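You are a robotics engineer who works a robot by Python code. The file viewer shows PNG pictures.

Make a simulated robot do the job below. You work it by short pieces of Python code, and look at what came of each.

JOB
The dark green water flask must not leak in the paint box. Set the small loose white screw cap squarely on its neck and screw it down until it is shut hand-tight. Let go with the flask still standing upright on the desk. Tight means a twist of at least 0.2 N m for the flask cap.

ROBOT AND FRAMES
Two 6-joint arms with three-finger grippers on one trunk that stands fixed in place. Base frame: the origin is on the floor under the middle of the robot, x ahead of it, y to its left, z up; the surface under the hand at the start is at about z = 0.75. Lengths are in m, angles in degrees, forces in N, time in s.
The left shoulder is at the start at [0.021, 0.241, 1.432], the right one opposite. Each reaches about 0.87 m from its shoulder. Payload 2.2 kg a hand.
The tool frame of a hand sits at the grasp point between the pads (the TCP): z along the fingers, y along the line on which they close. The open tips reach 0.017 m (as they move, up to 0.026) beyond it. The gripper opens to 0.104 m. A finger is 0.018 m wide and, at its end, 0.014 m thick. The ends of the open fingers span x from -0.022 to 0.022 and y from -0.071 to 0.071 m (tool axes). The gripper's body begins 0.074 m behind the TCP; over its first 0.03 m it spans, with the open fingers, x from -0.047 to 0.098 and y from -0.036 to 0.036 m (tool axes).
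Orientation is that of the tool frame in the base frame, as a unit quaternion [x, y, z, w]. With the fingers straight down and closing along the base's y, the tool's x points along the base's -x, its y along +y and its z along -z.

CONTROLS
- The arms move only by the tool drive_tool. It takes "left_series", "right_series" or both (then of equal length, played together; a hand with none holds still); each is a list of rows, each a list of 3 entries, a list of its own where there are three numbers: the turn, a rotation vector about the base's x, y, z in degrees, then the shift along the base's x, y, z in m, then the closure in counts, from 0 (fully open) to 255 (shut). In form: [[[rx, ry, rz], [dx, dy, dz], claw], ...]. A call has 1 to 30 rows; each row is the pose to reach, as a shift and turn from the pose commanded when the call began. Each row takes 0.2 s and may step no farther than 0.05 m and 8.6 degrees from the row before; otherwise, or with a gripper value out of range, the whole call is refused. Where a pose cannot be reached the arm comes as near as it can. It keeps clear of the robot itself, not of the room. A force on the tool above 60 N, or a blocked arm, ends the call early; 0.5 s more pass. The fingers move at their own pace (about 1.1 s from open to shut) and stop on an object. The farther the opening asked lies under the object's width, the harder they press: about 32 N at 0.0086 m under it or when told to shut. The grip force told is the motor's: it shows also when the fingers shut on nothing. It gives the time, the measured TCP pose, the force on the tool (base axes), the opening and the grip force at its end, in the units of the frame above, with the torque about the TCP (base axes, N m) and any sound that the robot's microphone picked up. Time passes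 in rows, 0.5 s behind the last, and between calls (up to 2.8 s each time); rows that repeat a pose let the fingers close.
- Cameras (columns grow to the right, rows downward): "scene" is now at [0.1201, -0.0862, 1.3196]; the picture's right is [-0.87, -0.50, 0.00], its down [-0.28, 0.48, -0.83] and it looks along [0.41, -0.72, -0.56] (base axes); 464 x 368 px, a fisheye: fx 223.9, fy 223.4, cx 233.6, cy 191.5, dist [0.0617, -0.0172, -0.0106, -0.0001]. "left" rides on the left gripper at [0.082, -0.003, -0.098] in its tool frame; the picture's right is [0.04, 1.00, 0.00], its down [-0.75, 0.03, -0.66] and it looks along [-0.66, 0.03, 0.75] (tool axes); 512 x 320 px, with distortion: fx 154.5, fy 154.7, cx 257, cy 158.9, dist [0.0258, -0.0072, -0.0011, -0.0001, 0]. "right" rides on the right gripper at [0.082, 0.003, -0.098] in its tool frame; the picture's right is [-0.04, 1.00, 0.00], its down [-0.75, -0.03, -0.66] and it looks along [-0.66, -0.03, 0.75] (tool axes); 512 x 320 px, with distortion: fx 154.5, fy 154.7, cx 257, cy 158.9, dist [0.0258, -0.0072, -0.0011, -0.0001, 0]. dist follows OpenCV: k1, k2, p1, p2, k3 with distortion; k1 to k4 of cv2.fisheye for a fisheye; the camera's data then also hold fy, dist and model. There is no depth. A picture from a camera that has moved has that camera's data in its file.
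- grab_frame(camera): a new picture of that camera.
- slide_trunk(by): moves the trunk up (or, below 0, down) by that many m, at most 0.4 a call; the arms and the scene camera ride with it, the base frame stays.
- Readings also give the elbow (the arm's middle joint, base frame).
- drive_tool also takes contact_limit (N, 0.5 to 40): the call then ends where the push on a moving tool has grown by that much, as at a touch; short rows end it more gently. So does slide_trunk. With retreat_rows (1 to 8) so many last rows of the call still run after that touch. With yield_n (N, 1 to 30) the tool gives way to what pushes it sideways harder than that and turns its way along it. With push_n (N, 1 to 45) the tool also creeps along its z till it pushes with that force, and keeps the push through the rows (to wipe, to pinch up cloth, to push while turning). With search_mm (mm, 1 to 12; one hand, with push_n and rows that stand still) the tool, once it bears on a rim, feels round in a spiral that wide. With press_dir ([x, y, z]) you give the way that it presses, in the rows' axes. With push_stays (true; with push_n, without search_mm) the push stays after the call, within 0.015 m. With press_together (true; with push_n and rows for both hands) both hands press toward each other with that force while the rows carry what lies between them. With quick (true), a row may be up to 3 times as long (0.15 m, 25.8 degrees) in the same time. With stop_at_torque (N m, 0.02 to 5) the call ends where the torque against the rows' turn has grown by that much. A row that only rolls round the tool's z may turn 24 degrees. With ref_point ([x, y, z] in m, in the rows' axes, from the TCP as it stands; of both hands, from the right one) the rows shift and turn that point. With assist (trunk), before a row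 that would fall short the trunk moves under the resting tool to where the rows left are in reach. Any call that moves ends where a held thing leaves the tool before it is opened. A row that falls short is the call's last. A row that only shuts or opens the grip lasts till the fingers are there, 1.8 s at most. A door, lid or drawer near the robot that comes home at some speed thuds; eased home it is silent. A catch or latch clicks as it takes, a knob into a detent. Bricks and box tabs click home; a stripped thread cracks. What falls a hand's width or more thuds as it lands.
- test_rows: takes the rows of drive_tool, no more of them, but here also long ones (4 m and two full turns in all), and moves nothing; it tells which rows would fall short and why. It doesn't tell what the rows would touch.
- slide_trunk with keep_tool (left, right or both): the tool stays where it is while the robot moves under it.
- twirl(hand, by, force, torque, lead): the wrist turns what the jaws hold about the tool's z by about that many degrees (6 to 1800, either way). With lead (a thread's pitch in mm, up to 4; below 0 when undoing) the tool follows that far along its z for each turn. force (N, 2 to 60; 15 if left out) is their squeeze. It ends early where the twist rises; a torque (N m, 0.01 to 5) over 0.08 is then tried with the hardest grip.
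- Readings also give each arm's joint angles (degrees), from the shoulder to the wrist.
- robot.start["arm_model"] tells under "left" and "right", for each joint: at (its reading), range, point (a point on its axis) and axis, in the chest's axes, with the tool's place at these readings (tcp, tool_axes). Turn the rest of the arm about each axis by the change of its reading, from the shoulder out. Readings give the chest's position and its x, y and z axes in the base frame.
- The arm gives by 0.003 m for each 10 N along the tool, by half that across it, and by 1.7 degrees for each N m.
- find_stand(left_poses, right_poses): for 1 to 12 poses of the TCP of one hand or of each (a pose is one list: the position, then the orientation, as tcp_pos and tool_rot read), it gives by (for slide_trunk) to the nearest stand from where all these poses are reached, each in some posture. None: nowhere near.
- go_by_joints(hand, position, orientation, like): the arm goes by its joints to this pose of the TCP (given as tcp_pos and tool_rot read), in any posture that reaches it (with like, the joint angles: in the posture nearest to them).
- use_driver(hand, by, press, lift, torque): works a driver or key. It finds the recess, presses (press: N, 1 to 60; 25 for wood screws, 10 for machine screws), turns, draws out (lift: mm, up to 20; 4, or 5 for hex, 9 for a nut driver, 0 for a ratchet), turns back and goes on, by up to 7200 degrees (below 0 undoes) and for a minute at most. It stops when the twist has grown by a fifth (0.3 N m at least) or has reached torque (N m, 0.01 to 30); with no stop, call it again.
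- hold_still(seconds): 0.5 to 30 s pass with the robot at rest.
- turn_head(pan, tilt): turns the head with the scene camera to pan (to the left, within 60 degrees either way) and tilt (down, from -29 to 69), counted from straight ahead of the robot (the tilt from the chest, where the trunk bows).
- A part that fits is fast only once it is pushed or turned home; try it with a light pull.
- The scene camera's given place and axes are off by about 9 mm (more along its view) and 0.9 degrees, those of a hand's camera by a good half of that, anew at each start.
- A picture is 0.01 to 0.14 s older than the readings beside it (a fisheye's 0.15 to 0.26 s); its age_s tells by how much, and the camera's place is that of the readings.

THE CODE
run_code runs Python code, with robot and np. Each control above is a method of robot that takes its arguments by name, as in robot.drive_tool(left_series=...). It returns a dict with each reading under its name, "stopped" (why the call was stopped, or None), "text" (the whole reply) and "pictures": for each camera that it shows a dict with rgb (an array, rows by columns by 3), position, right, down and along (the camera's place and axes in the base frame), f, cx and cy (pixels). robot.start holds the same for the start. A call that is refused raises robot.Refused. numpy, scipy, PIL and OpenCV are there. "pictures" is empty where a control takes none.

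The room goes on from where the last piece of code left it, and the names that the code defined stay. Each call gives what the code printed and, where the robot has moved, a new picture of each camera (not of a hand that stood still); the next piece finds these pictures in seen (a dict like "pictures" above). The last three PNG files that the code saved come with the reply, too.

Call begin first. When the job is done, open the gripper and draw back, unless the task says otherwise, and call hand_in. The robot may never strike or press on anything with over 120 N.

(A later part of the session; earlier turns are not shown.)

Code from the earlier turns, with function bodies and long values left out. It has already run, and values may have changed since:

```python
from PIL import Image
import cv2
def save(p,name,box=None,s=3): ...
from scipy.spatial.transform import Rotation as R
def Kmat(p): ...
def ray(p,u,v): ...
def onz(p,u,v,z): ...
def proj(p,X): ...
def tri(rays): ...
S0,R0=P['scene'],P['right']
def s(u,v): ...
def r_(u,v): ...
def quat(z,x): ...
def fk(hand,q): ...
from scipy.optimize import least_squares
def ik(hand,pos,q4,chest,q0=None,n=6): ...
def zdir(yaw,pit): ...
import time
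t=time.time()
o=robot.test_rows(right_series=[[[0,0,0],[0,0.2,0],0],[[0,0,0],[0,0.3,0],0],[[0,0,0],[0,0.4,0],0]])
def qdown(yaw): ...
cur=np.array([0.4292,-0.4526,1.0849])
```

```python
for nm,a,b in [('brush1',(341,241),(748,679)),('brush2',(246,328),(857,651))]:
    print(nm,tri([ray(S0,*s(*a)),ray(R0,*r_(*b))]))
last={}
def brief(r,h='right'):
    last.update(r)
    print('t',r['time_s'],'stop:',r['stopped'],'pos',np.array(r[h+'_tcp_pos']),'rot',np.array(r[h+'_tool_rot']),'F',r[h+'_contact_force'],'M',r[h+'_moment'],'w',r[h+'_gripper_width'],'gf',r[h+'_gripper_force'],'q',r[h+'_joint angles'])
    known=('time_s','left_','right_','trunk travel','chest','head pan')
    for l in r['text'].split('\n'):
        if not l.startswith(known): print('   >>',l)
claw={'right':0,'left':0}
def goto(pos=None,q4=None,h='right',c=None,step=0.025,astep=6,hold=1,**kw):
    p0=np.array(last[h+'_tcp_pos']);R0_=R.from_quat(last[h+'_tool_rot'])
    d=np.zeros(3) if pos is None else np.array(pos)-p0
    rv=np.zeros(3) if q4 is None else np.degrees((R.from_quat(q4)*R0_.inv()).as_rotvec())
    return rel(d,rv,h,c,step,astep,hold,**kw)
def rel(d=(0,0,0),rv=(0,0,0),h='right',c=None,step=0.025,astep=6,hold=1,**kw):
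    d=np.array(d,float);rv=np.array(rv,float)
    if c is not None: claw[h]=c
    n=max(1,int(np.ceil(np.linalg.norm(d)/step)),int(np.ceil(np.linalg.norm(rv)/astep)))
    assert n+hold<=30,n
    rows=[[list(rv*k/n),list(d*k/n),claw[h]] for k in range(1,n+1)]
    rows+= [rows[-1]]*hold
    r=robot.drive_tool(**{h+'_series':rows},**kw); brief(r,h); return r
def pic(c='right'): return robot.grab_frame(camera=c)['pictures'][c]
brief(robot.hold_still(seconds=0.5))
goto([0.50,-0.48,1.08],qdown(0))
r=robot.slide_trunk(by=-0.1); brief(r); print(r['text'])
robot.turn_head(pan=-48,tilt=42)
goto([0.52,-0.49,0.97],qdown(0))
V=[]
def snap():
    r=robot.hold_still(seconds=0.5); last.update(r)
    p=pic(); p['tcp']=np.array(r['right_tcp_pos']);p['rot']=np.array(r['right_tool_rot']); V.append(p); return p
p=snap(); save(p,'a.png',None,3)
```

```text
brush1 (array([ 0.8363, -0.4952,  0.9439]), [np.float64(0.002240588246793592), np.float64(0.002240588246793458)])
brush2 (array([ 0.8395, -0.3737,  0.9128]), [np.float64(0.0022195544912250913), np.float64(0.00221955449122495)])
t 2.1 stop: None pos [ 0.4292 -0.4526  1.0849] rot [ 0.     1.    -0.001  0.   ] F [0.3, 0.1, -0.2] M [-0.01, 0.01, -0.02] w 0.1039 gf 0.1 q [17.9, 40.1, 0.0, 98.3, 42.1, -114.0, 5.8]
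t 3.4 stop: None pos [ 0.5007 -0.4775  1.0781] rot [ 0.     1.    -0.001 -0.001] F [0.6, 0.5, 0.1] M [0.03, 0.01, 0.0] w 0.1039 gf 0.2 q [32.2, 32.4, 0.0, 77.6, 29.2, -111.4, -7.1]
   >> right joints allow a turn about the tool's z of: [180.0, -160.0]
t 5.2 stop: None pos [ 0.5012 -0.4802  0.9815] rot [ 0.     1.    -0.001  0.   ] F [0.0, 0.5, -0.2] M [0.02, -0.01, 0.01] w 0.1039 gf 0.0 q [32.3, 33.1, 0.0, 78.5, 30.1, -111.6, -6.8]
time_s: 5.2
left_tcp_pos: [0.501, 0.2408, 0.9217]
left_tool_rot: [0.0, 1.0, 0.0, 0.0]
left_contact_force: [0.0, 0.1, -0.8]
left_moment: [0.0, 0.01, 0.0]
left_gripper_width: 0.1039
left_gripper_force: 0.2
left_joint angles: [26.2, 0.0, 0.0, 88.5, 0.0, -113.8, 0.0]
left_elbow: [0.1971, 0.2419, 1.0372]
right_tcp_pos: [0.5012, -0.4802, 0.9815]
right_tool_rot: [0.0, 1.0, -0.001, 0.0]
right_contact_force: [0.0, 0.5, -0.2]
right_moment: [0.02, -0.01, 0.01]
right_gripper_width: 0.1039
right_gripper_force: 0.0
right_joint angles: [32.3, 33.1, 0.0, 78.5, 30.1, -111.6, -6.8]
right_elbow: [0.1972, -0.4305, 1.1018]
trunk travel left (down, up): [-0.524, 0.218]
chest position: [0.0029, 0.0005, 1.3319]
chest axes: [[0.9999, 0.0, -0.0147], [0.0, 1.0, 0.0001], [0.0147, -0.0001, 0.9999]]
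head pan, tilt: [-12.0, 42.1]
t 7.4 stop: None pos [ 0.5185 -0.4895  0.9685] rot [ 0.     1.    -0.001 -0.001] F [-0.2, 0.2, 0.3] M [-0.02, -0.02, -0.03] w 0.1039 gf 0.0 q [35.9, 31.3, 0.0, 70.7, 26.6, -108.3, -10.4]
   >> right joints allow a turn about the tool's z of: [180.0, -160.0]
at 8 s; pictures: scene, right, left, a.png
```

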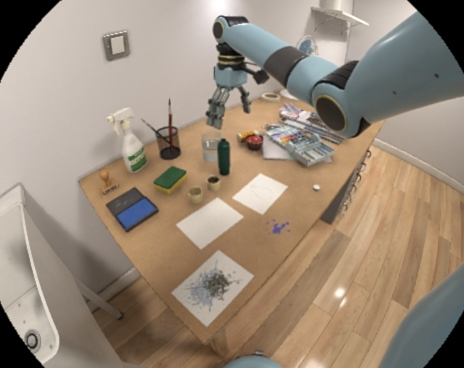

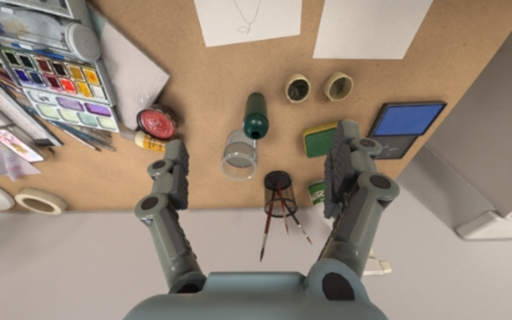

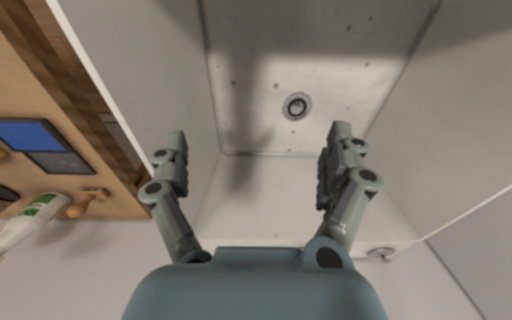

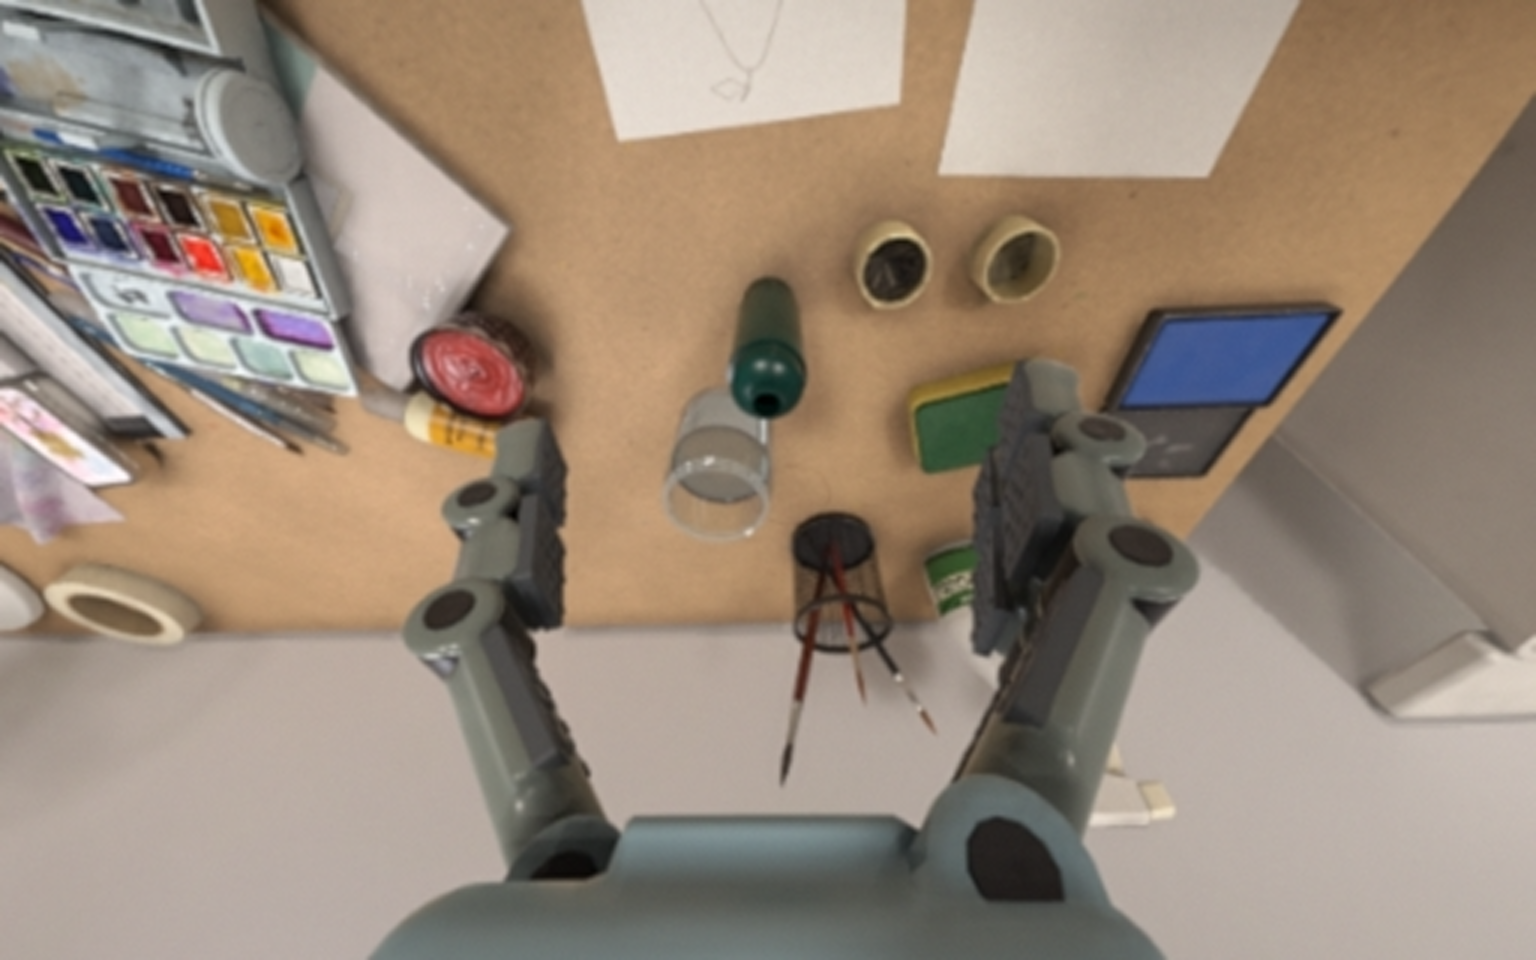

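```python
def settle():
    r=robot.hold_still(seconds=0.5); last.update(r)
goto([0.557,-0.492,0.91],qdown(0)); snap()
for yaw in [60,120,-60,-120]:
    if yaw==-60: 
        goto([0.557,-0.492,0.91],qdown(30),astep=8); settle()
    goto([0.557,-0.492,0.91],qdown(yaw),astep=8); snap()
def crop(p,X,w=40,s=6):
    u,v=proj(p,X)[0]; u=int(round(u));v=int(round(v))
    im=cv2.copyMakeBorder(np.array(p['rgb']),w,w,w,w,cv2.BORDER_CONSTANT)[v:v+2*w,u:u+2*w]
    return cv2.resize(im,None,fx=s,fy=s,interpolation=cv2.INTER_CUBIC),(u-w,v-w)
def gam(im,g=0.55): return (255*(im/255.)**g).astype(np.uint8)
ims=[crop(p,[0.557,-0.492,0.87],36,7) for p in V]
print([o for _,o in ims]); print([(p['tcp'],p['rot']) for p in V])
Image.fromarray(gam(np.vstack([np.hstack([i for i,_ in ims[:3]]),np.hstack([i for i,_ in ims[3:]])]))).save('a.png')
```

```text
t 9.1 stop: None pos [ 0.5572 -0.4903  0.9122] rot [-0.001  1.     0.004  0.001] F [0.5, 0.5, 0.5] M [0.02, 0.01, 0.02] w 0.1039 gf 0.0 q [43.7, 26.0, 0.0, 49.2, 19.4, -94.9, -16.7]
   >> right joints allow a turn about the tool's z of: [180.0, -150.0]
t 11.6 stop: None pos [ 0.5576 -0.4945  0.9095] rot [-0.499  0.866  0.001  0.   ] F [-0.5, 0.5, 0.0] M [0.01, 0.0, -0.01] w 0.1039 gf 0.2 q [43.5, 26.2, 0.0, 49.1, 19.1, -94.6, -76.7]
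   >> right joints allow a turn about the tool's z of: [240.0, -90.0]
t 14.0 stop: None pos [ 0.5551 -0.4913  0.9091] rot [ 0.867 -0.498  0.002 -0.003] F [-0.1, -0.7, 0.3] M [0.04, 0.0, -0.04] w 0.1039 gf 0.1 q [42.4, 26.3, 0.0, 50.8, 19.8, -94.9, -136.6]
   >> right joints allow a turn about the tool's z of: [300.0, -30.0]
t 17.5 stop: None pos [ 0.5575 -0.4925  0.9107] rot [-0.257  0.966 -0.001  0.   ] F [-0.2, 0.1, 0.4] M [-0.02, 0.01, 0.01] w 0.1039 gf 0.1 q [43.4, 26.0, 0.0, 49.6, 18.8, -94.8, -46.5]
   >> right joints allow a turn about the tool's z of: [210.0, -120.0]
t 20.8 stop: None pos [ 0.5571 -0.4906  0.91  ] rot [0.499 0.866 0.    0.   ] F [1.0, 0.2, 0.1] M [-0.03, 0.02, 0.01] w 0.1039 gf 0.1 q [43.3, 25.9, 0.0, 49.7, 18.9, -94.9, 43.5]
   >> right joints allow a turn about the tool's z of: [120.0, -210.0]
t 23.4 stop: None pos [ 0.5561 -0.4936  0.9104] rot [0.866 0.499 0.003 0.003] F [0.1, -1.2, -0.2] M [0.02, 0.02, 0.0] w 0.1039 gf 0.0 q [42.9, 26.3, 0.0, 50.3, 19.4, -94.7, 103.6]
   >> right joints allow a turn about the tool's z of: [60.0, -270.0]
[(220, 97), (219, 93), (221, 98), (219, 93), (222, 95), (221, 93)]
[(array([ 0.519 , -0.4896,  0.9682]), array([ 0.   ,  1.   , -0.001, -0.001])), (array([ 0.5574, -0.4903,  0.912 ]), array([-0.001,  1.   ,  0.004,  0.001])), (array([ 0.5578, -0.4943,  0.9096]), array([-0.497,  0.867,  0.002,  0.   ])), (array([ 0.555 , -0.4913,  0.9089]), array([ 0.866, -0.499,  0.002, -0.003])), (array([ 0.5571, -0.4905,  0.91  ]), array([0.5  , 0.866, 0.   , 0.   ])), (array([ 0.5563, -0.4935,  0.9105]), array([0.866, 0.5  , 0.003, 0.003]))]
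at 24 s; pictures: scene, right, a.png
```

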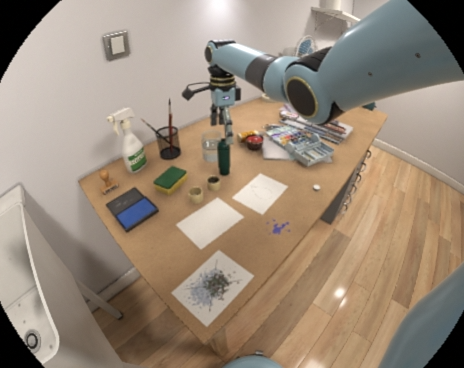

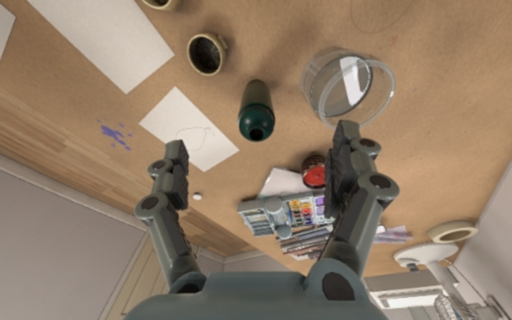

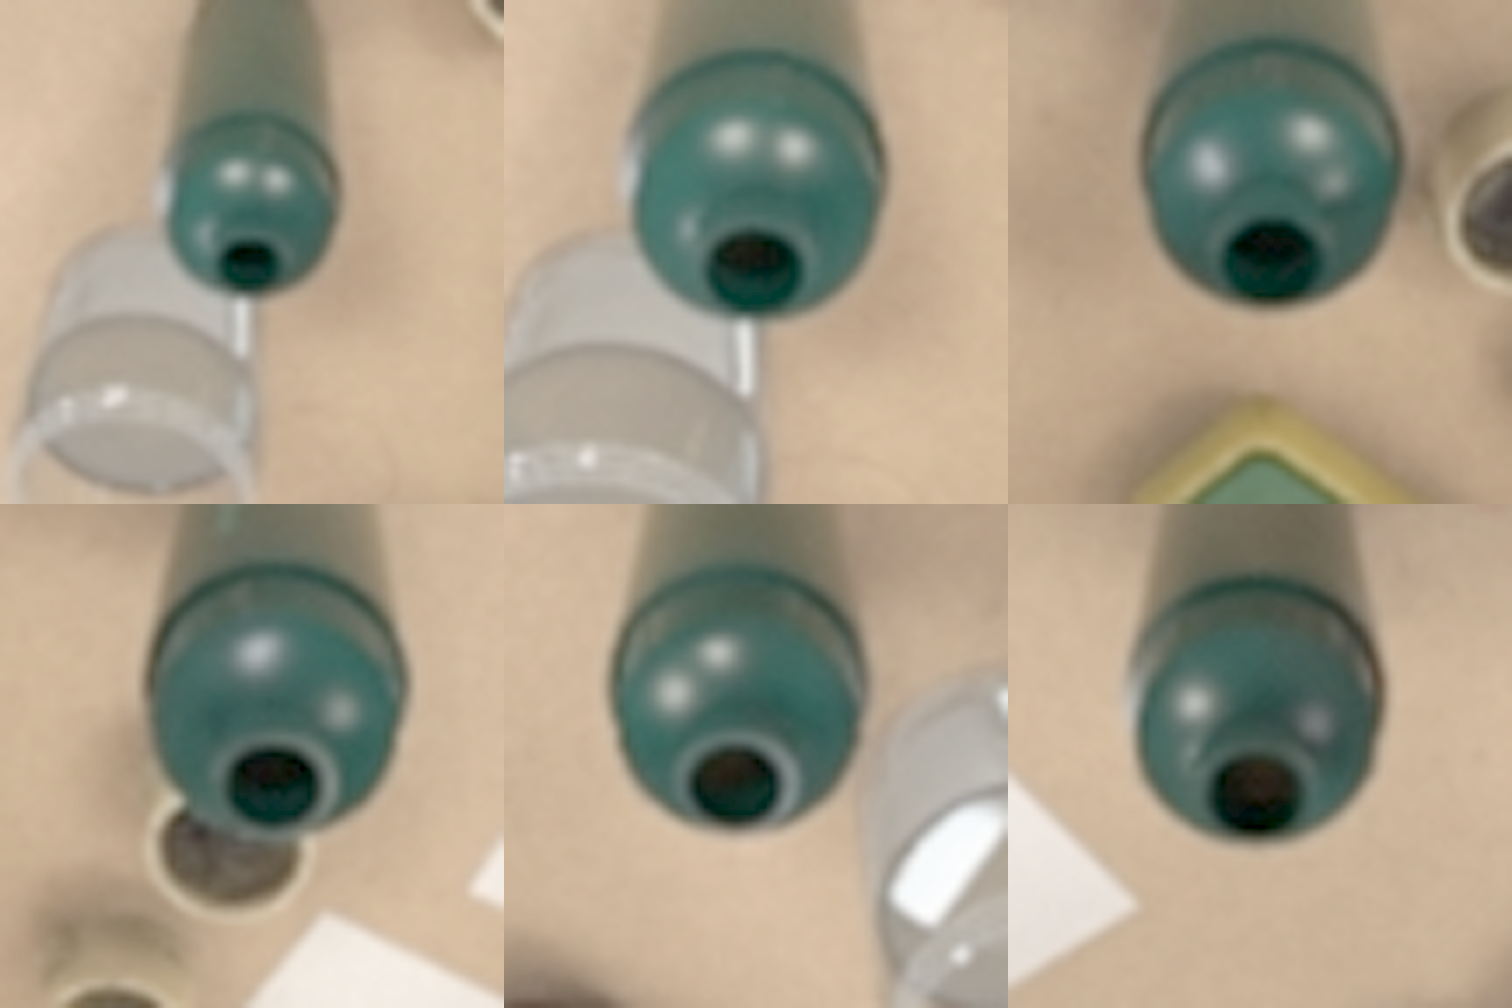

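```python
goto([0.54,-0.492,0.92],qdown(0),astep=8); settle()
goto([0.48,-0.492,0.88],qdown(0)); p=snap()
save(p,'a.png',(156,40,356,260),5)
goto([0.40,-0.53,0.86],qdown(0)); snap()
goto([0.283,-0.63,0.86],qdown(0)); snap()
goto([0.283,-0.63,0.81],qdown(0)); p=snap()
save(p,'b.png',None,3)
```

```text
t 27.3 stop: None pos [ 0.5406 -0.4917  0.9192] rot [-0.003  1.    -0.003  0.001] F [-0.1, 0.0, -0.3] M [-0.02, 0.0, 0.0] w 0.1039 gf 0.0 q [39.0, 27.6, 0.0, 58.0, 21.4, -98.7, -14.7]
   >> right joints allow a turn about the tool's z of: [180.0, -150.0]
t 29.0 stop: None pos [ 0.4805 -0.49    0.8802] rot [ 0.     1.    -0.001 -0.001] F [0.4, -0.8, 0.1] M [0.03, 0.02, -0.05] w 0.1039 gf 0.1 q [24.5, 31.8, 0.0, 71.3, 29.0, -97.6, -9.8]
   >> right joints allow a turn about the tool's z of: [180.0, -160.0]
t 30.7 stop: None pos [ 0.3982 -0.5306  0.8595] rot [ 0.     1.    -0.001  0.   ] F [0.0, -0.4, -0.4] M [-0.02, -0.02, -0.02] w 0.1039 gf 0.0 q [8.0, 43.5, 0.0, 81.8, 42.9, -91.1, -5.7]
   >> right joints allow a turn about the tool's z of: [170.0, -160.0]
t 33.1 stop: None pos [ 0.2845 -0.632   0.8615] rot [-0.001  1.     0.002  0.003] F [0.1, 0.1, -0.2] M [-0.04, -0.03, 0.01] w 0.1039 gf 0.1 q [-23.4, 71.7, 0.0, 83.0, 75.2, -63.4, -7.5]
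   >> right joints allow a turn about the tool's z of: [180.0, -160.0]
t 34.8 stop: None pos [ 0.2824 -0.6293  0.809 ] rot [-0.001  1.    -0.001 -0.001] F [0.2, 0.0, 0.2] M [0.03, -0.03, 0.02] w 0.1039 gf 0.1 q [-14.0, 58.9, 0.0, 75.5, 63.0, -68.2, -13.4]
   >> right joints allow a turn about the tool's z of: [180.0, -150.0]
at 35 s; pictures: scene, right, a.png, b.png
```

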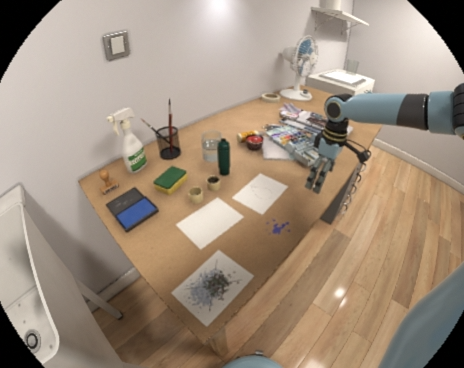

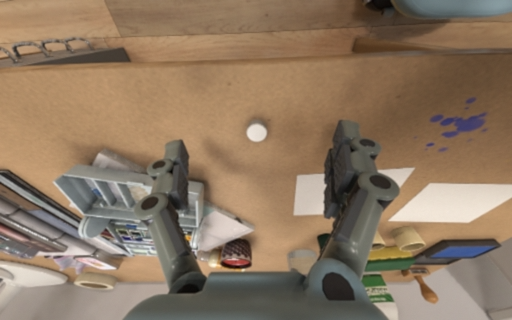

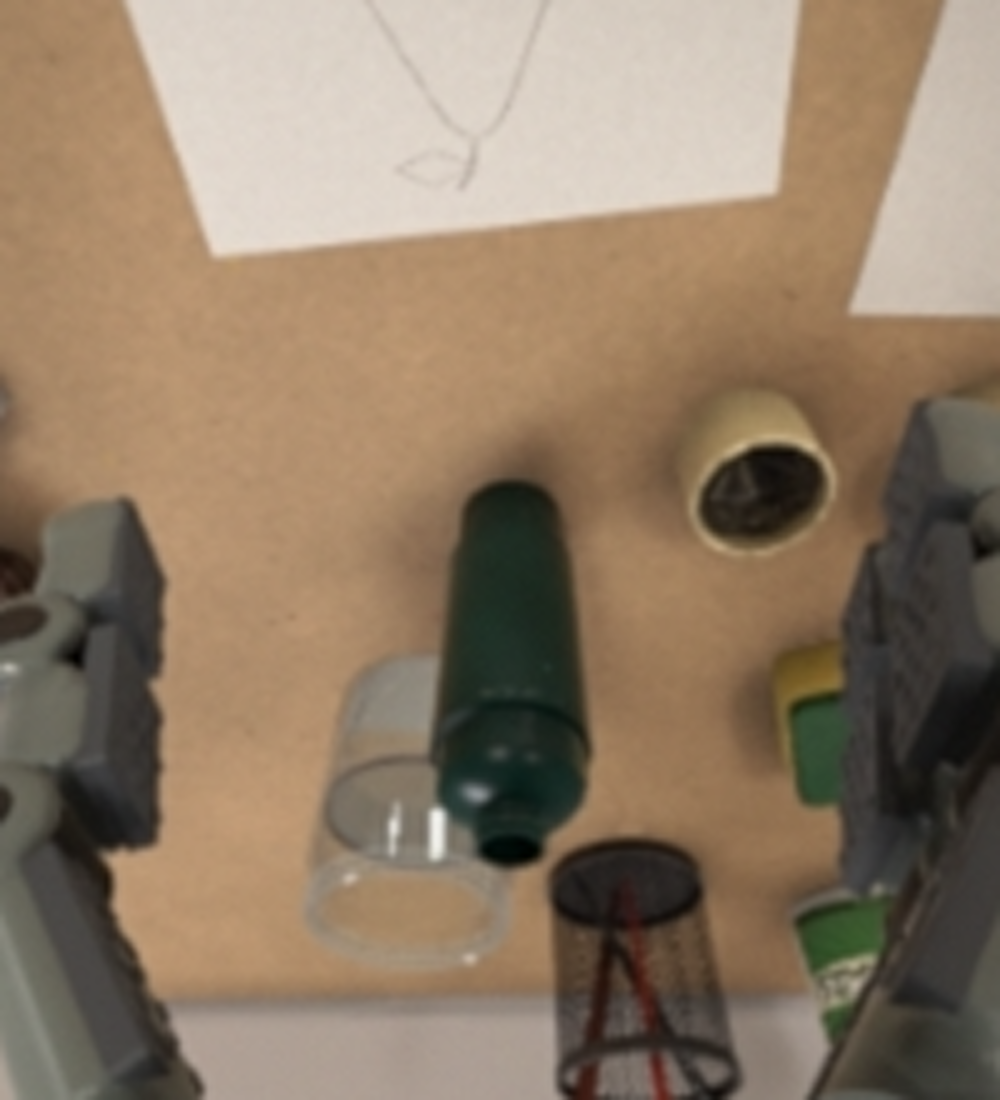

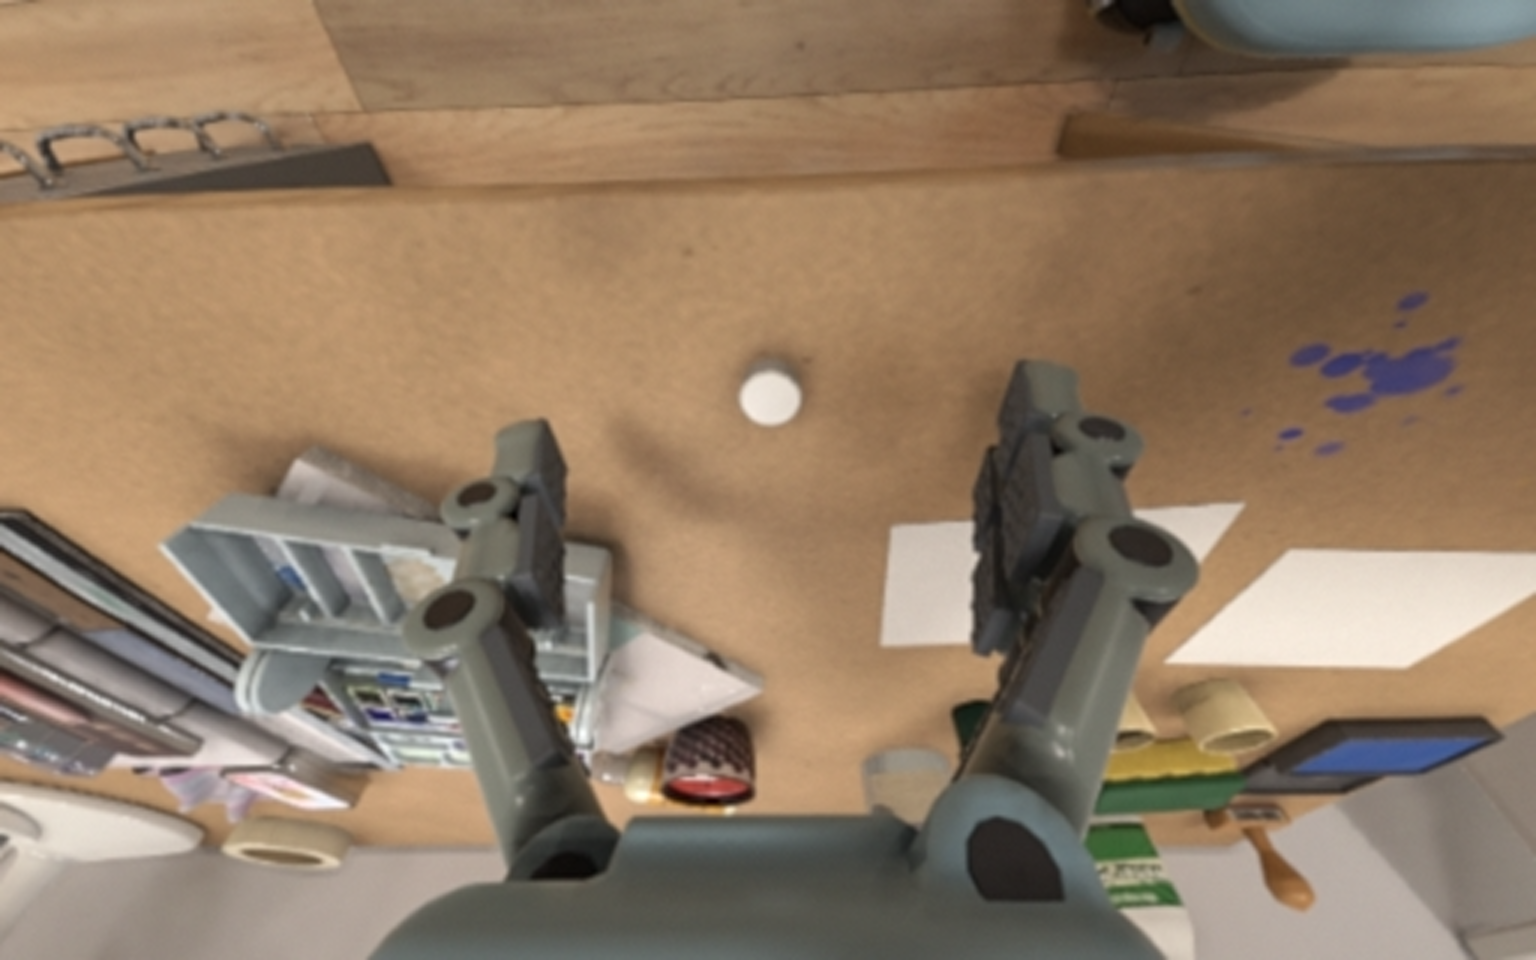

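```python
goto([0.283,-0.63,0.80],qdown(80),astep=8); snap()
goto([0.283,-0.63,0.80],qdown(-80),astep=8); snap()
goto([0.24,-0.63,0.80],qdown(0),astep=8); snap()
# mask of the gripper
mask=np.full((320,512),255,np.uint8)
cv2.fillPoly(mask,[np.array([(158,135),(192,135),(195,215),(210,268),(305,268),(320,215),(322,145),(335,115),(365,115),(405,185),(372,270),(395,320),(118,320),(160,285),(128,210)])],0)
sift=cv2.SIFT_create(contrastThreshold=0.02)
def feats(p):
    g=cv2.cvtColor(np.array(p['rgb']),cv2.COLOR_RGB2GRAY)
    k,d=sift.detectAndCompute(g,mask); return np.array([a.pt for a in k])-0.25,d
FE=[feats(p) for p in V]
print([len(f[0]) for f in FE])
def und(p,uv): return cv2.undistortPoints(np.array(uv,float).reshape(-1,1,2),Kmat(p),np.array(p['dist'],float))[:,0]
def camRT(p,x):
    Rc=np.stack([p['right'],p['down'],p['along']],1)
    return Rc@R.from_rotvec(x[:3]).as_matrix(), p['position']+Rc@x[3:6]
def epi(i,j,a,b,x):
    Ri,ti=camRT(V[i],x);Rj,tj=camRT(V[j],x)
    da=np.c_[a,np.ones(len(a))];db=np.c_[b,np.ones(len(b))]
    t=tj-ti;Tx=np.array([[0,-t[2],t[1]],[t[2],0,-t[0]],[-t[1],t[0],0]])
    E=Ri.T@Tx@Rj
    l1=db@E.T;l2=da@E
    return 154.5*np.sum(da*l1,1)/np.sqrt(l1[:,0]**2+l1[:,1]**2+l2[:,0]**2+l2[:,1]**2)
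bf=cv2.BFMatcher();MM=[]
for i in range(len(V)):
    for j in range(i+1,len(V)):
        m=[a for a,b in bf.knnMatch(FE[i][1],FE[j][1],k=2) if a.distance<0.7*b.distance]
        if len(m)<4: continue
        a=und(V[i],FE[i][0][[k.queryIdx for k in m]]);b=und(V[j],FE[j][0][[k.trainIdx for k in m]])
        e=epi(i,j,a,b,np.zeros(6));ok=np.abs(e)<6
        if ok.sum()>=4: MM.append((i,j,a[ok],b[ok]))
print(sum(len(m[2]) for m in MM))
f=lambda x: np.concatenate([epi(i,j,a,b,x) for i,j,a,b in MM]+[x[3:]/0.005*0.3])
o=least_squares(f,np.zeros(6),loss='cauchy',f_scale=0.4)
XC=o.x;print(np.degrees(XC[:3]),XC[3:],np.median(np.abs(f(np.zeros(6)))),np.median(np.abs(o.fun)))
print(np.sqrt(np.diag(np.linalg.inv(o.jac.T@o.jac)))*0.4)
ims=[crop(p,[0.283,-0.63,0.757],24,10) for p in V[8:]]
print([o for _,o in ims])
while len(ims)<6: ims.append((np.zeros_like(ims[0][0]),0))
Image.fromarray(np.vstack([np.hstack([i for i,_ in ims[:3]]),np.hstack([i for i,_ in ims[3:6]])])).save('a.png')
```

```text
t 37.7 stop: None pos [ 0.2833 -0.6321  0.7994] rot [-0.644  0.765  0.001  0.002] F [-0.1, 0.0, -0.2] M [0.0, 0.01, 0.05] w 0.1039 gf 0.0 q [-12.3, 57.2, 0.0, 73.0, 62.1, -68.2, -95.7]
   >> right joints allow a turn about the tool's z of: [260.0, -70.0]
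t 42.8 stop: None pos [ 0.2819 -0.629   0.802 ] rot [ 0.644  0.765  0.003 -0.001] F [0.6, 0.7, 1.8] M [0.0, -0.02, 0.01] w 0.1039 gf 0.1 q [-12.9, 57.5, 0.0, 73.9, 62.4, -68.1, 65.4]
   >> right joints allow a turn about the tool's z of: [100.0, -230.0]
t 45.9 stop: None pos [ 0.2404 -0.6286  0.7991] rot [-0.002  1.     0.     0.002] F [0.3, -0.6, 0.2] M [0.0, -0.03, 0.02] w 0.1039 gf 0.0 q [-25.8, 64.1, 0.0, 79.5, 69.4, -59.0, -11.2]
   >> right joints allow a turn about the tool's z of: [180.0, -160.0]
[637, 524, 365, 539, 504, 458, 479, 509, 581, 534, 282, 358, 511]
841
[ 0.3862  0.0926 -0.434 ] [-0.0002  0.0626 -0.0646] 0.4640313548313499 0.3944189121166856
[0.0008 0.0009 0.0009 0.0002 0.0106 0.0127]
[(234, 81), (233, 102), (234, 107), (234, 105), (234, 136)]
at 46 s; pictures: scene, right, a.png
```

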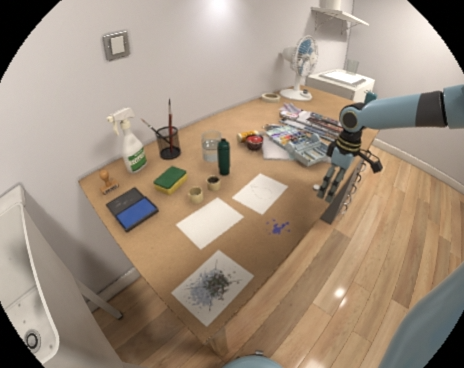

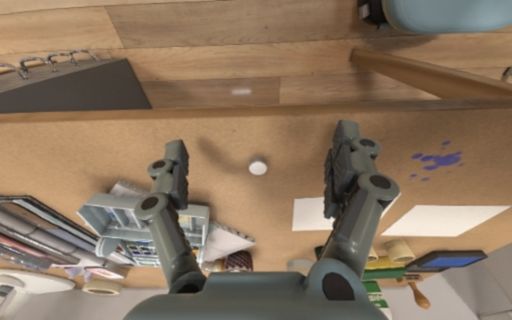

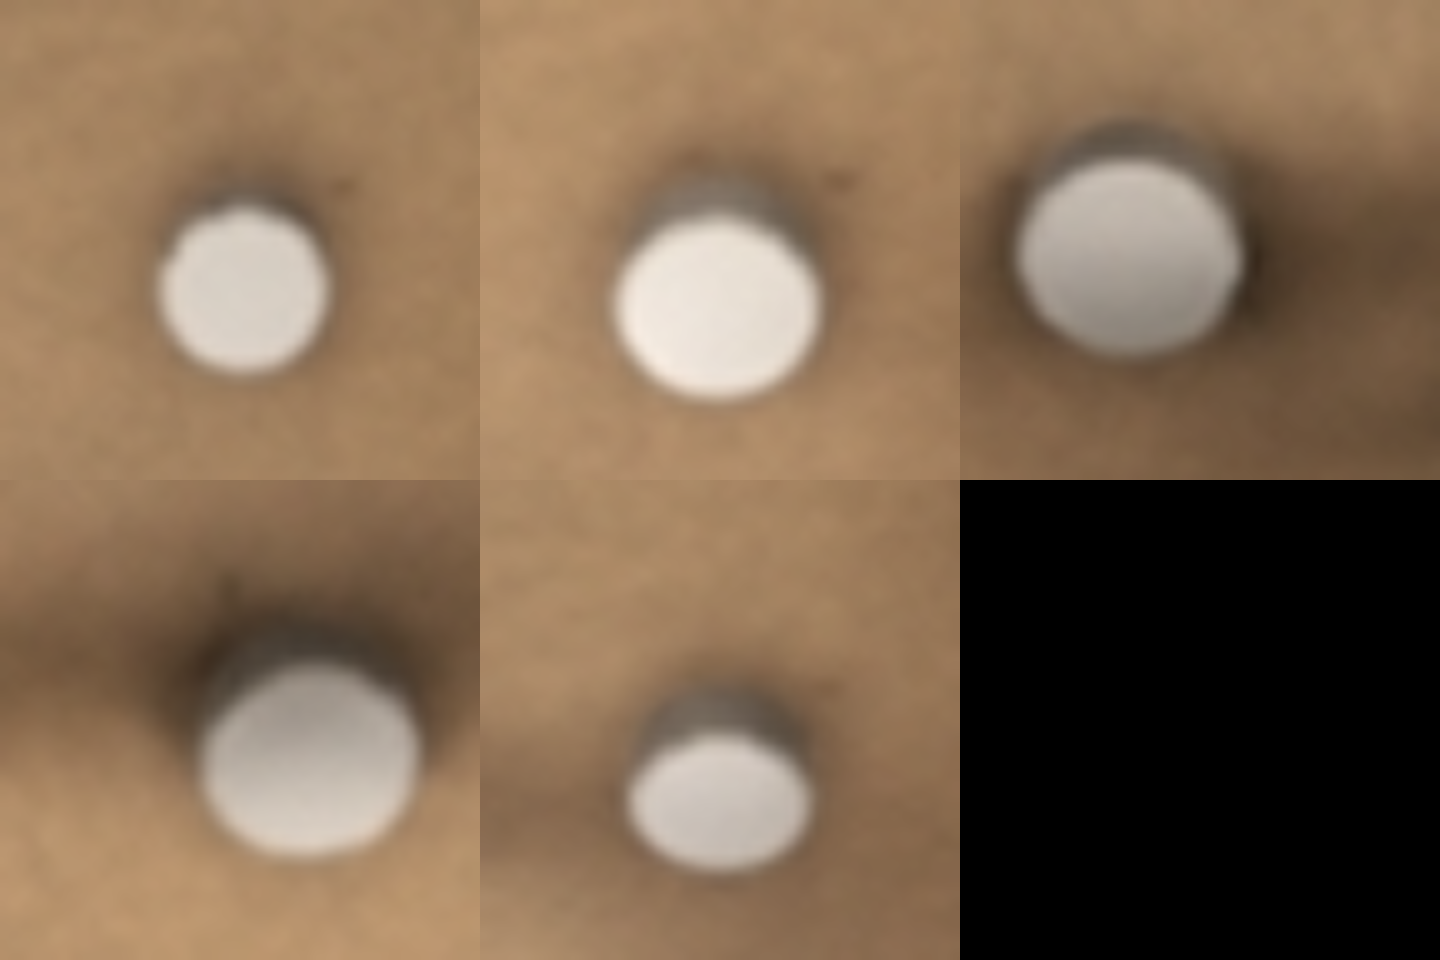

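```python
def px(uv,off,s): return (off[0]+(uv[0]+.5)/s-.5,off[1]+(uv[1]+.5)/s-.5)
neck=[(0,px((249,267),(220,97),7)),(1,px((249,270),(219,93),7)),(2,px((265,261),(221,98),7)),(3,px((273,281),(219,93),7)),(4,px((232,280),(222,95),7)),(5,px((248,289),(221,93),7)),(6,px((508,848),(156,40),5))]
capo=[(8,px((243,290),(234,81),10)),(9,px((237,308),(233,102),10)),(10,px((168,256),(234,107),10)),(11,px((310,281),(234,105),10)),(12,px((239,322),(234,136),10))]
zt=np.array([0,-0.66,0.75]);zt/=np.linalg.norm(zt)  # tool z in camera axes
def cal(p,x=None):
    x=XC if x is None else x
    Rc,t=camRT(p,x);q=dict(p);q['right'],q['down'],q['along']=Rc.T;q['position']=t;return q
def full(y):
    x=y[:6]
    res=[epi(i,j,a,b,x)*0.5 for i,j,a,b in MM]
    res+=[(proj(cal(V[i],x),y[6:9])[0]-uv) for i,uv in neck]+[(proj(cal(V[i],x),y[9:12])[0]-uv) for i,uv in capo]
    return np.concatenate(res)
def g(z):
    return np.r_[z[:3],z[3]*np.array([1,0,0])+z[4]*np.array([0,0.75,0.66]),z[5:]]
o=least_squares(lambda z:full(g(z)),np.r_[np.zeros(5),0.557,-0.492,0.87,0.283,-0.63,0.76],loss='soft_l1',f_scale=0.4,x_scale=0.001)
y=g(o.x);XC=y[:6];NECK=y[6:9];CAP=y[9:12]
print(np.degrees(XC[:3]),XC[3:],NECK,CAP);print(o.fun[-24:].reshape(-1,2))
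# desk height from matched points
Z=[]
for i,j,a,b in MM:
    Ri,ti=camRT(V[i],XC);Rj,tj=camRT(V[j],XC)
    if np.linalg.norm(ti-tj)<0.06: continue
    for aa,bb in zip(a,b):
        d1=Ri@np.r_[aa,1];d2=Rj@np.r_[bb,1]
        X,e=tri([(ti,d1/np.linalg.norm(d1)),(tj,d2/np.linalg.norm(d2))])
        if e[0]<0.001 and 0.22<X[0]<0.55 and -0.7<X[1]<-0.1 and 0.73<X[2]<0.77: Z.append(X)
Z=np.array(Z);print(len(Z),np.percentile(Z[:,2],[10,25,50,75,90]))
def circ(p,c,r,n=60): 
    a=np.linspace(0,2*np.pi,n);return proj(p,np.array(c)+r*np.c_[np.cos(a),np.sin(a),0*a])
def overlay(p,X,circs,w=24,s=10,g=1.0):
    q=cal(p);im,off=crop(q,X,w,s);im=gam(im,g).copy()
    for c,r in circs:
        uv=(circ(q,c,r)-off+.5)*s-.5
        cv2.polylines(im,[np.round(uv*16).astype(np.int32)],True,(255,0,0),1,cv2.LINE_AA,4)
    return im
Image.fromarray(np.hstack([overlay(V[i],CAP,[(CAP,0.011),(np.r_[CAP[:2],0.75],0.011)]) for i in (9,10,12)])).save('a.png')
cs=[(NECK,0.0085),(np.r_[NECK[:2],0.75],0.016),(np.r_[NECK[:2],0.84],0.019)]
Image.fromarray(np.hstack([overlay(V[i],[NECK[0],NECK[1],0.82],cs,50,7,0.5) for i in (6,4)])).save('b.png')
```

```text
[ 0.4406  0.2079 -0.5753] [-0.0002  0.0045  0.004 ] [ 0.5549 -0.493   0.8845] [ 0.2896 -0.6313  0.7667]
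[[-0.3096 -0.422 ]
 [-0.1157 -0.1271]
 [-0.0808  0.9117]
 [-0.1659 -0.2188]
 [ 0.2852  0.608 ]
 [-0.8209  0.2023]
 [ 0.293  -0.3696]
 [-0.0065  0.032 ]
 [-0.4989  0.471 ]
 [ 0.4065  0.3227]
 [ 0.1574 -0.6973]
 [-0.9253 -0.2257]]
43 [0.7496 0.7578 0.7601 0.761  0.7619]
at 46 s; pictures: a.png, b.png
```

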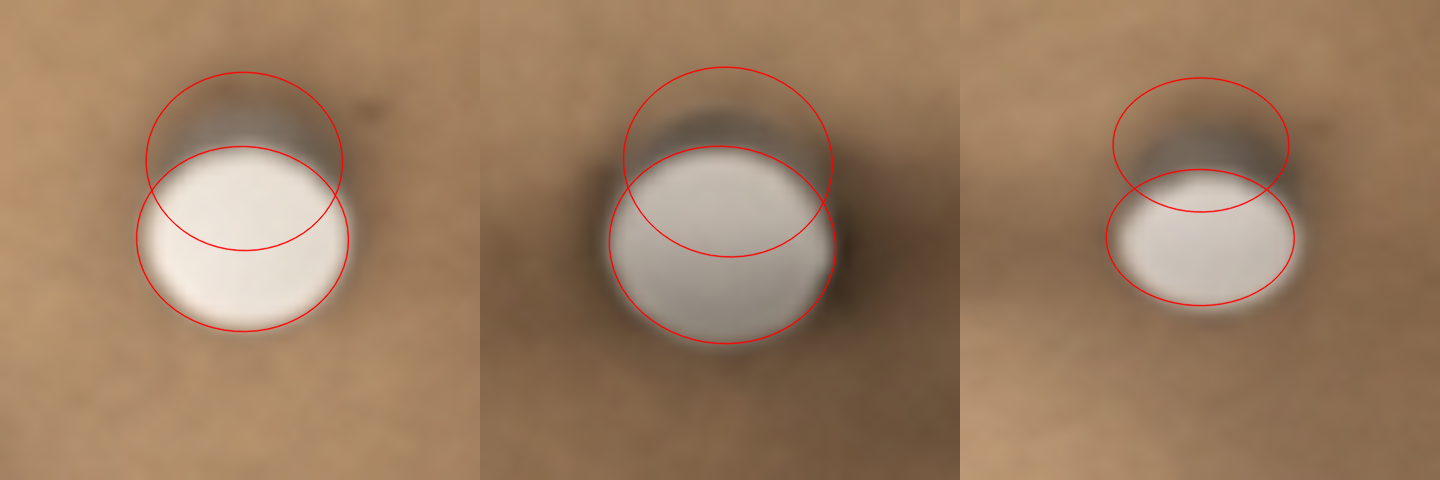

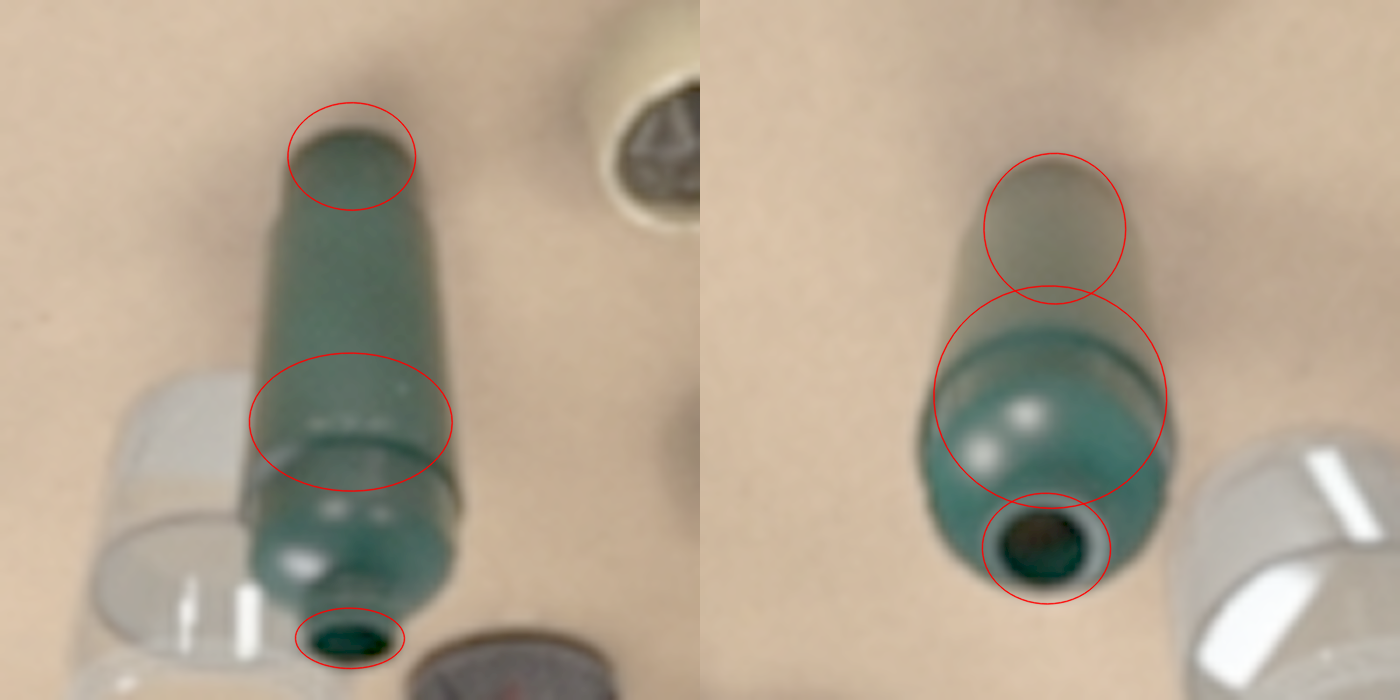

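```python
goto([0.29,-0.57,0.80],qdown(0),c=200,hold=6); settle(); p=snap()
save(p,'a.png',(176,80,336,240),6)
r=rel([0,0,-0.035],step=0.002,hold=0,contact_limit=3)
settle(); print(last['right_tcp_pos'],last['right_contact_force'],last['right_gripper_width'])
p=snap(); save(p,'b.png',(176,80,336,240),6)
```

```text
t 48.5 stop: None pos [ 0.2904 -0.5687  0.7995] rot [0.    1.    0.    0.001] F [1.1, -0.2, 0.0] M [0.03, 0.0, 0.0] w 0.0226 gf 0.1 q [-14.9, 54.4, 0.0, 84.3, 55.9, -70.9, -4.9]
   >> right joints allow a turn about the tool's z of: [170.0, -160.0]
t 52.9 stop: stopped in row 14 (right hand): the force on the tool changed by as much as was asked; the commanded pose now lies on the row's line, as far along as the tool got pos [ 0.2907 -0.5709  0.7764] rot [0.    1.    0.    0.001] F [-0.5, -0.8, 2.0] M [-0.01, 0.03, -0.01] w 0.0226 gf 0.1 q [-12.3, 50.3, 0.0, 79.9, 52.6, -70.5, -8.2]
   >> right joints allow a turn about the tool's z of: [180.0, -160.0]
   >> stopped in row 14 (right hand): the force on the tool changed by as much as was asked; the commanded pose now lies on the row's line, as far along as the tool got
[0.2906, -0.5708, 0.7764] [0.4, -0.3, 1.1] 0.0226
at 54 s; pictures: scene, right, a.png, b.png
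```

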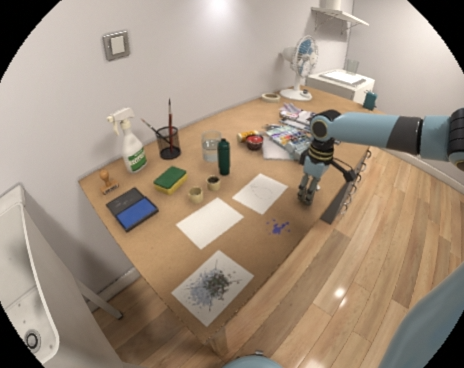

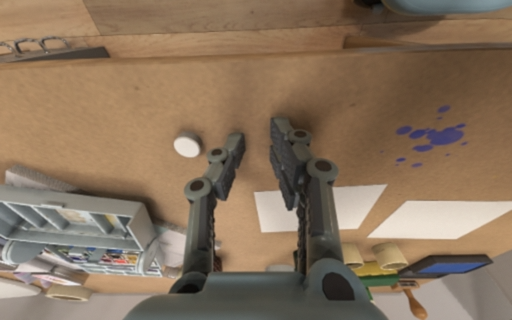

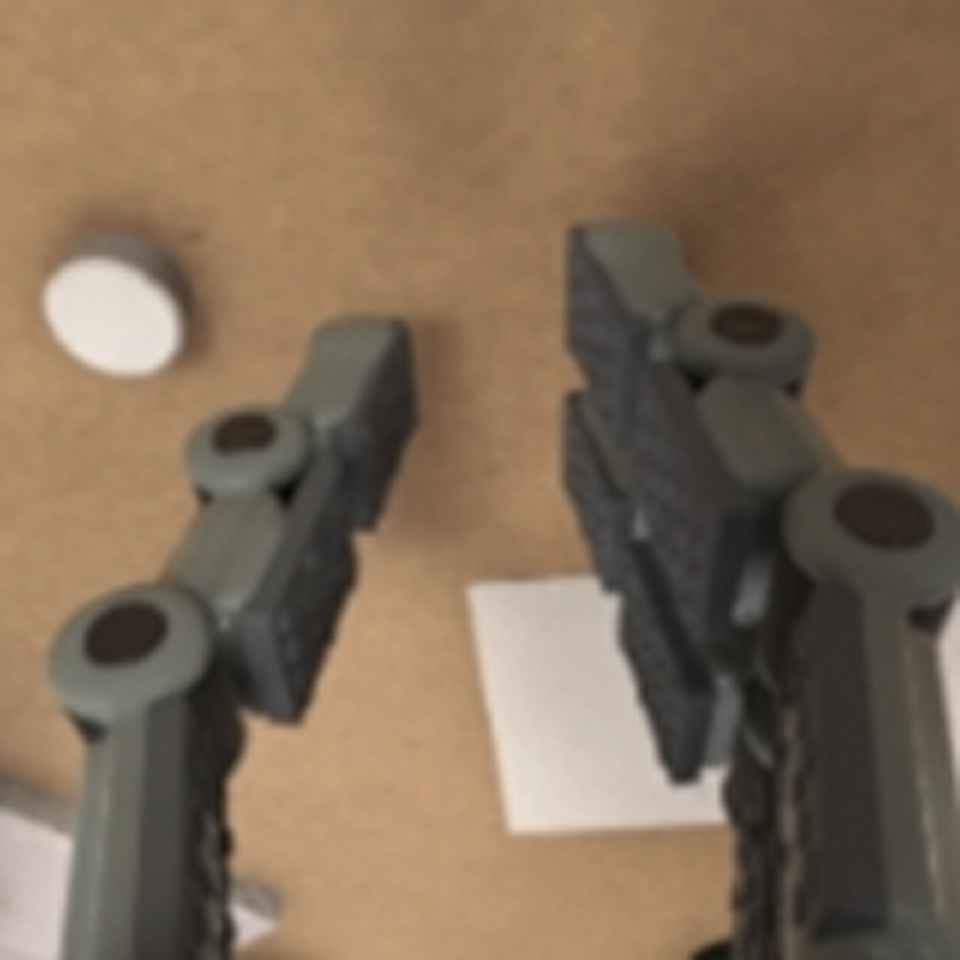

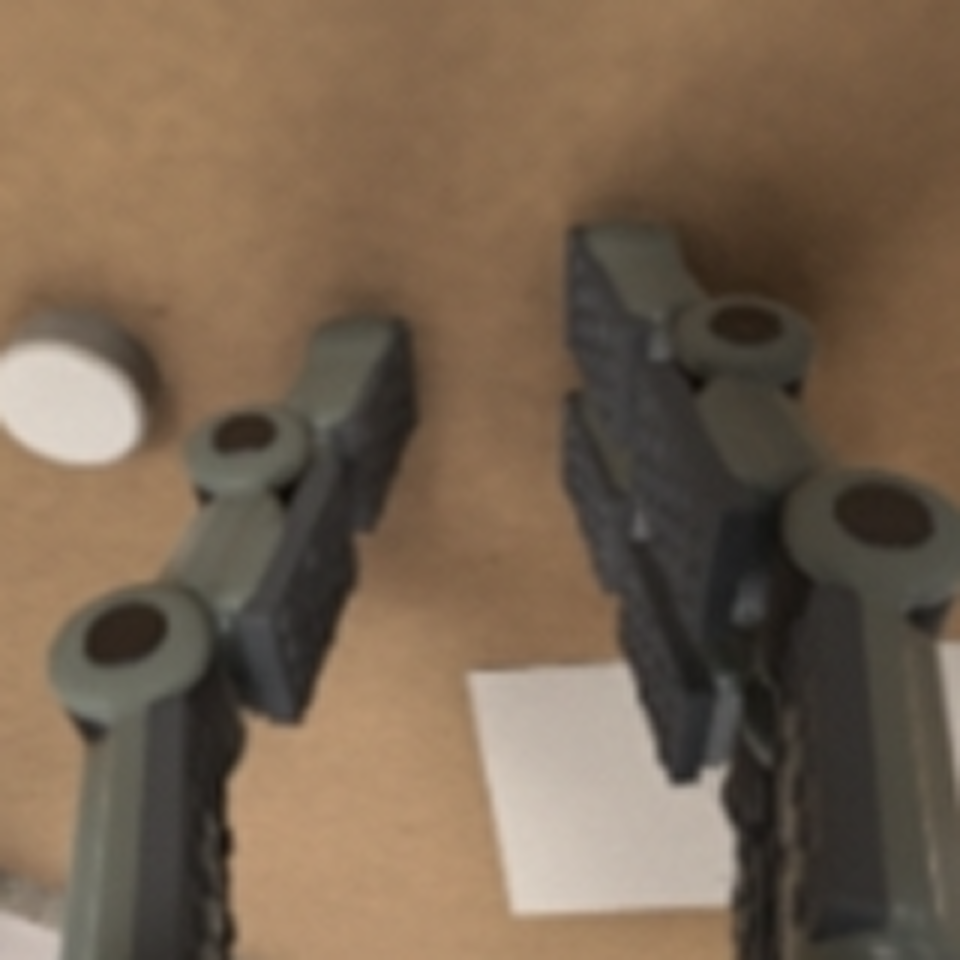

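```python
XC0=XC.copy()
XC=XC0+np.r_[0,0,0,zt*0.007]
def toolpt(p,v): return p['tcp']+R.from_quat(p['rot']).apply(v)
def marks(p,pts,box,s=8,g=0.7,circs=()):
    q=cal(p);im=gam(cv2.resize(np.array(p['rgb'])[box[1]:box[3],box[0]:box[2]],None,fx=s,fy=s,interpolation=cv2.INTER_CUBIC),g).copy()
    for X in pts:
        uv=(proj(q,X)[0]-box[:2]+.5)*s-.5
        cv2.circle(im,tuple(int(round(a)) for a in uv),3,(255,0,0),-1)
    for c,r in circs:
        uv=(circ(q,c,r)-box[:2]+.5)*s-.5
        cv2.polylines(im,[np.round(uv*16).astype(np.int32)],True,(0,0,255),1,cv2.LINE_AA,4)
    return im
p=V[-1]
tips=lambda p,w:[toolpt(p,[x,-w/2,0.026]) for x in (0.009,-0.009)]+[toolpt(p,[x,w/2,0.026]) for x in (0.022,0.004,-0.004,-0.022)]+[toolpt(p,[0,0,0.026])]
Image.fromarray(marks(p,tips(p,0.0226),(206,100,306,190),10)).save('a.png')
NECK=NECK-[0,0,0.007];CAP=CAP-[0,0,0.007]
rel([0,0,0.025]); settle()
goto([CAP[0],CAP[1],0.80],qdown(0),c=155,hold=4); settle()
goto([CAP[0],CAP[1],0.782],qdown(0),step=0.005,hold=2); p=snap()
print(p['tcp'],last['right_gripper_width'])
Image.fromarray(marks(p,tips(p,last['right_gripper_width']),(206,100,306,190),10,circs=[(CAP,0.0105)])).save('b.png')
```

```text
t 54.7 stop: None pos [ 0.2895 -0.5692  0.8   ] rot [0.    1.    0.    0.001] F [-0.2, 0.0, 0.1] M [-0.03, -0.02, -0.01] w 0.0226 gf 0.0 q [-15.3, 54.7, 0.0, 84.9, 56.1, -70.9, -4.4]
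   >> right joints allow a turn about the tool's z of: [170.0, -160.0]
t 56.7 stop: None pos [ 0.2899 -0.6325  0.8002] rot [0.    1.    0.001 0.001] F [0.8, 0.2, -0.2] M [0.02, 0.0, -0.01] w 0.0402 gf 0.0 q [-10.3, 56.2, 0.0, 72.0, 60.7, -69.3, -15.9]
   >> right joints allow a turn about the tool's z of: [180.0, -150.0]
t 58.5 stop: None pos [ 0.2909 -0.6322  0.7818] rot [ 0.001  1.    -0.002 -0.003] F [0.2, -0.1, -0.3] M [-0.02, -0.01, -0.02] w 0.0402 gf 0.0 q [-7.4, 52.9, 0.0, 68.2, 57.2, -69.5, -18.3]
   >> right joints allow a turn about the tool's z of: [190.0, -150.0]
[ 0.2908 -0.6323  0.7819] 0.0402
at 59 s; pictures: scene, right, a.png, b.png
```

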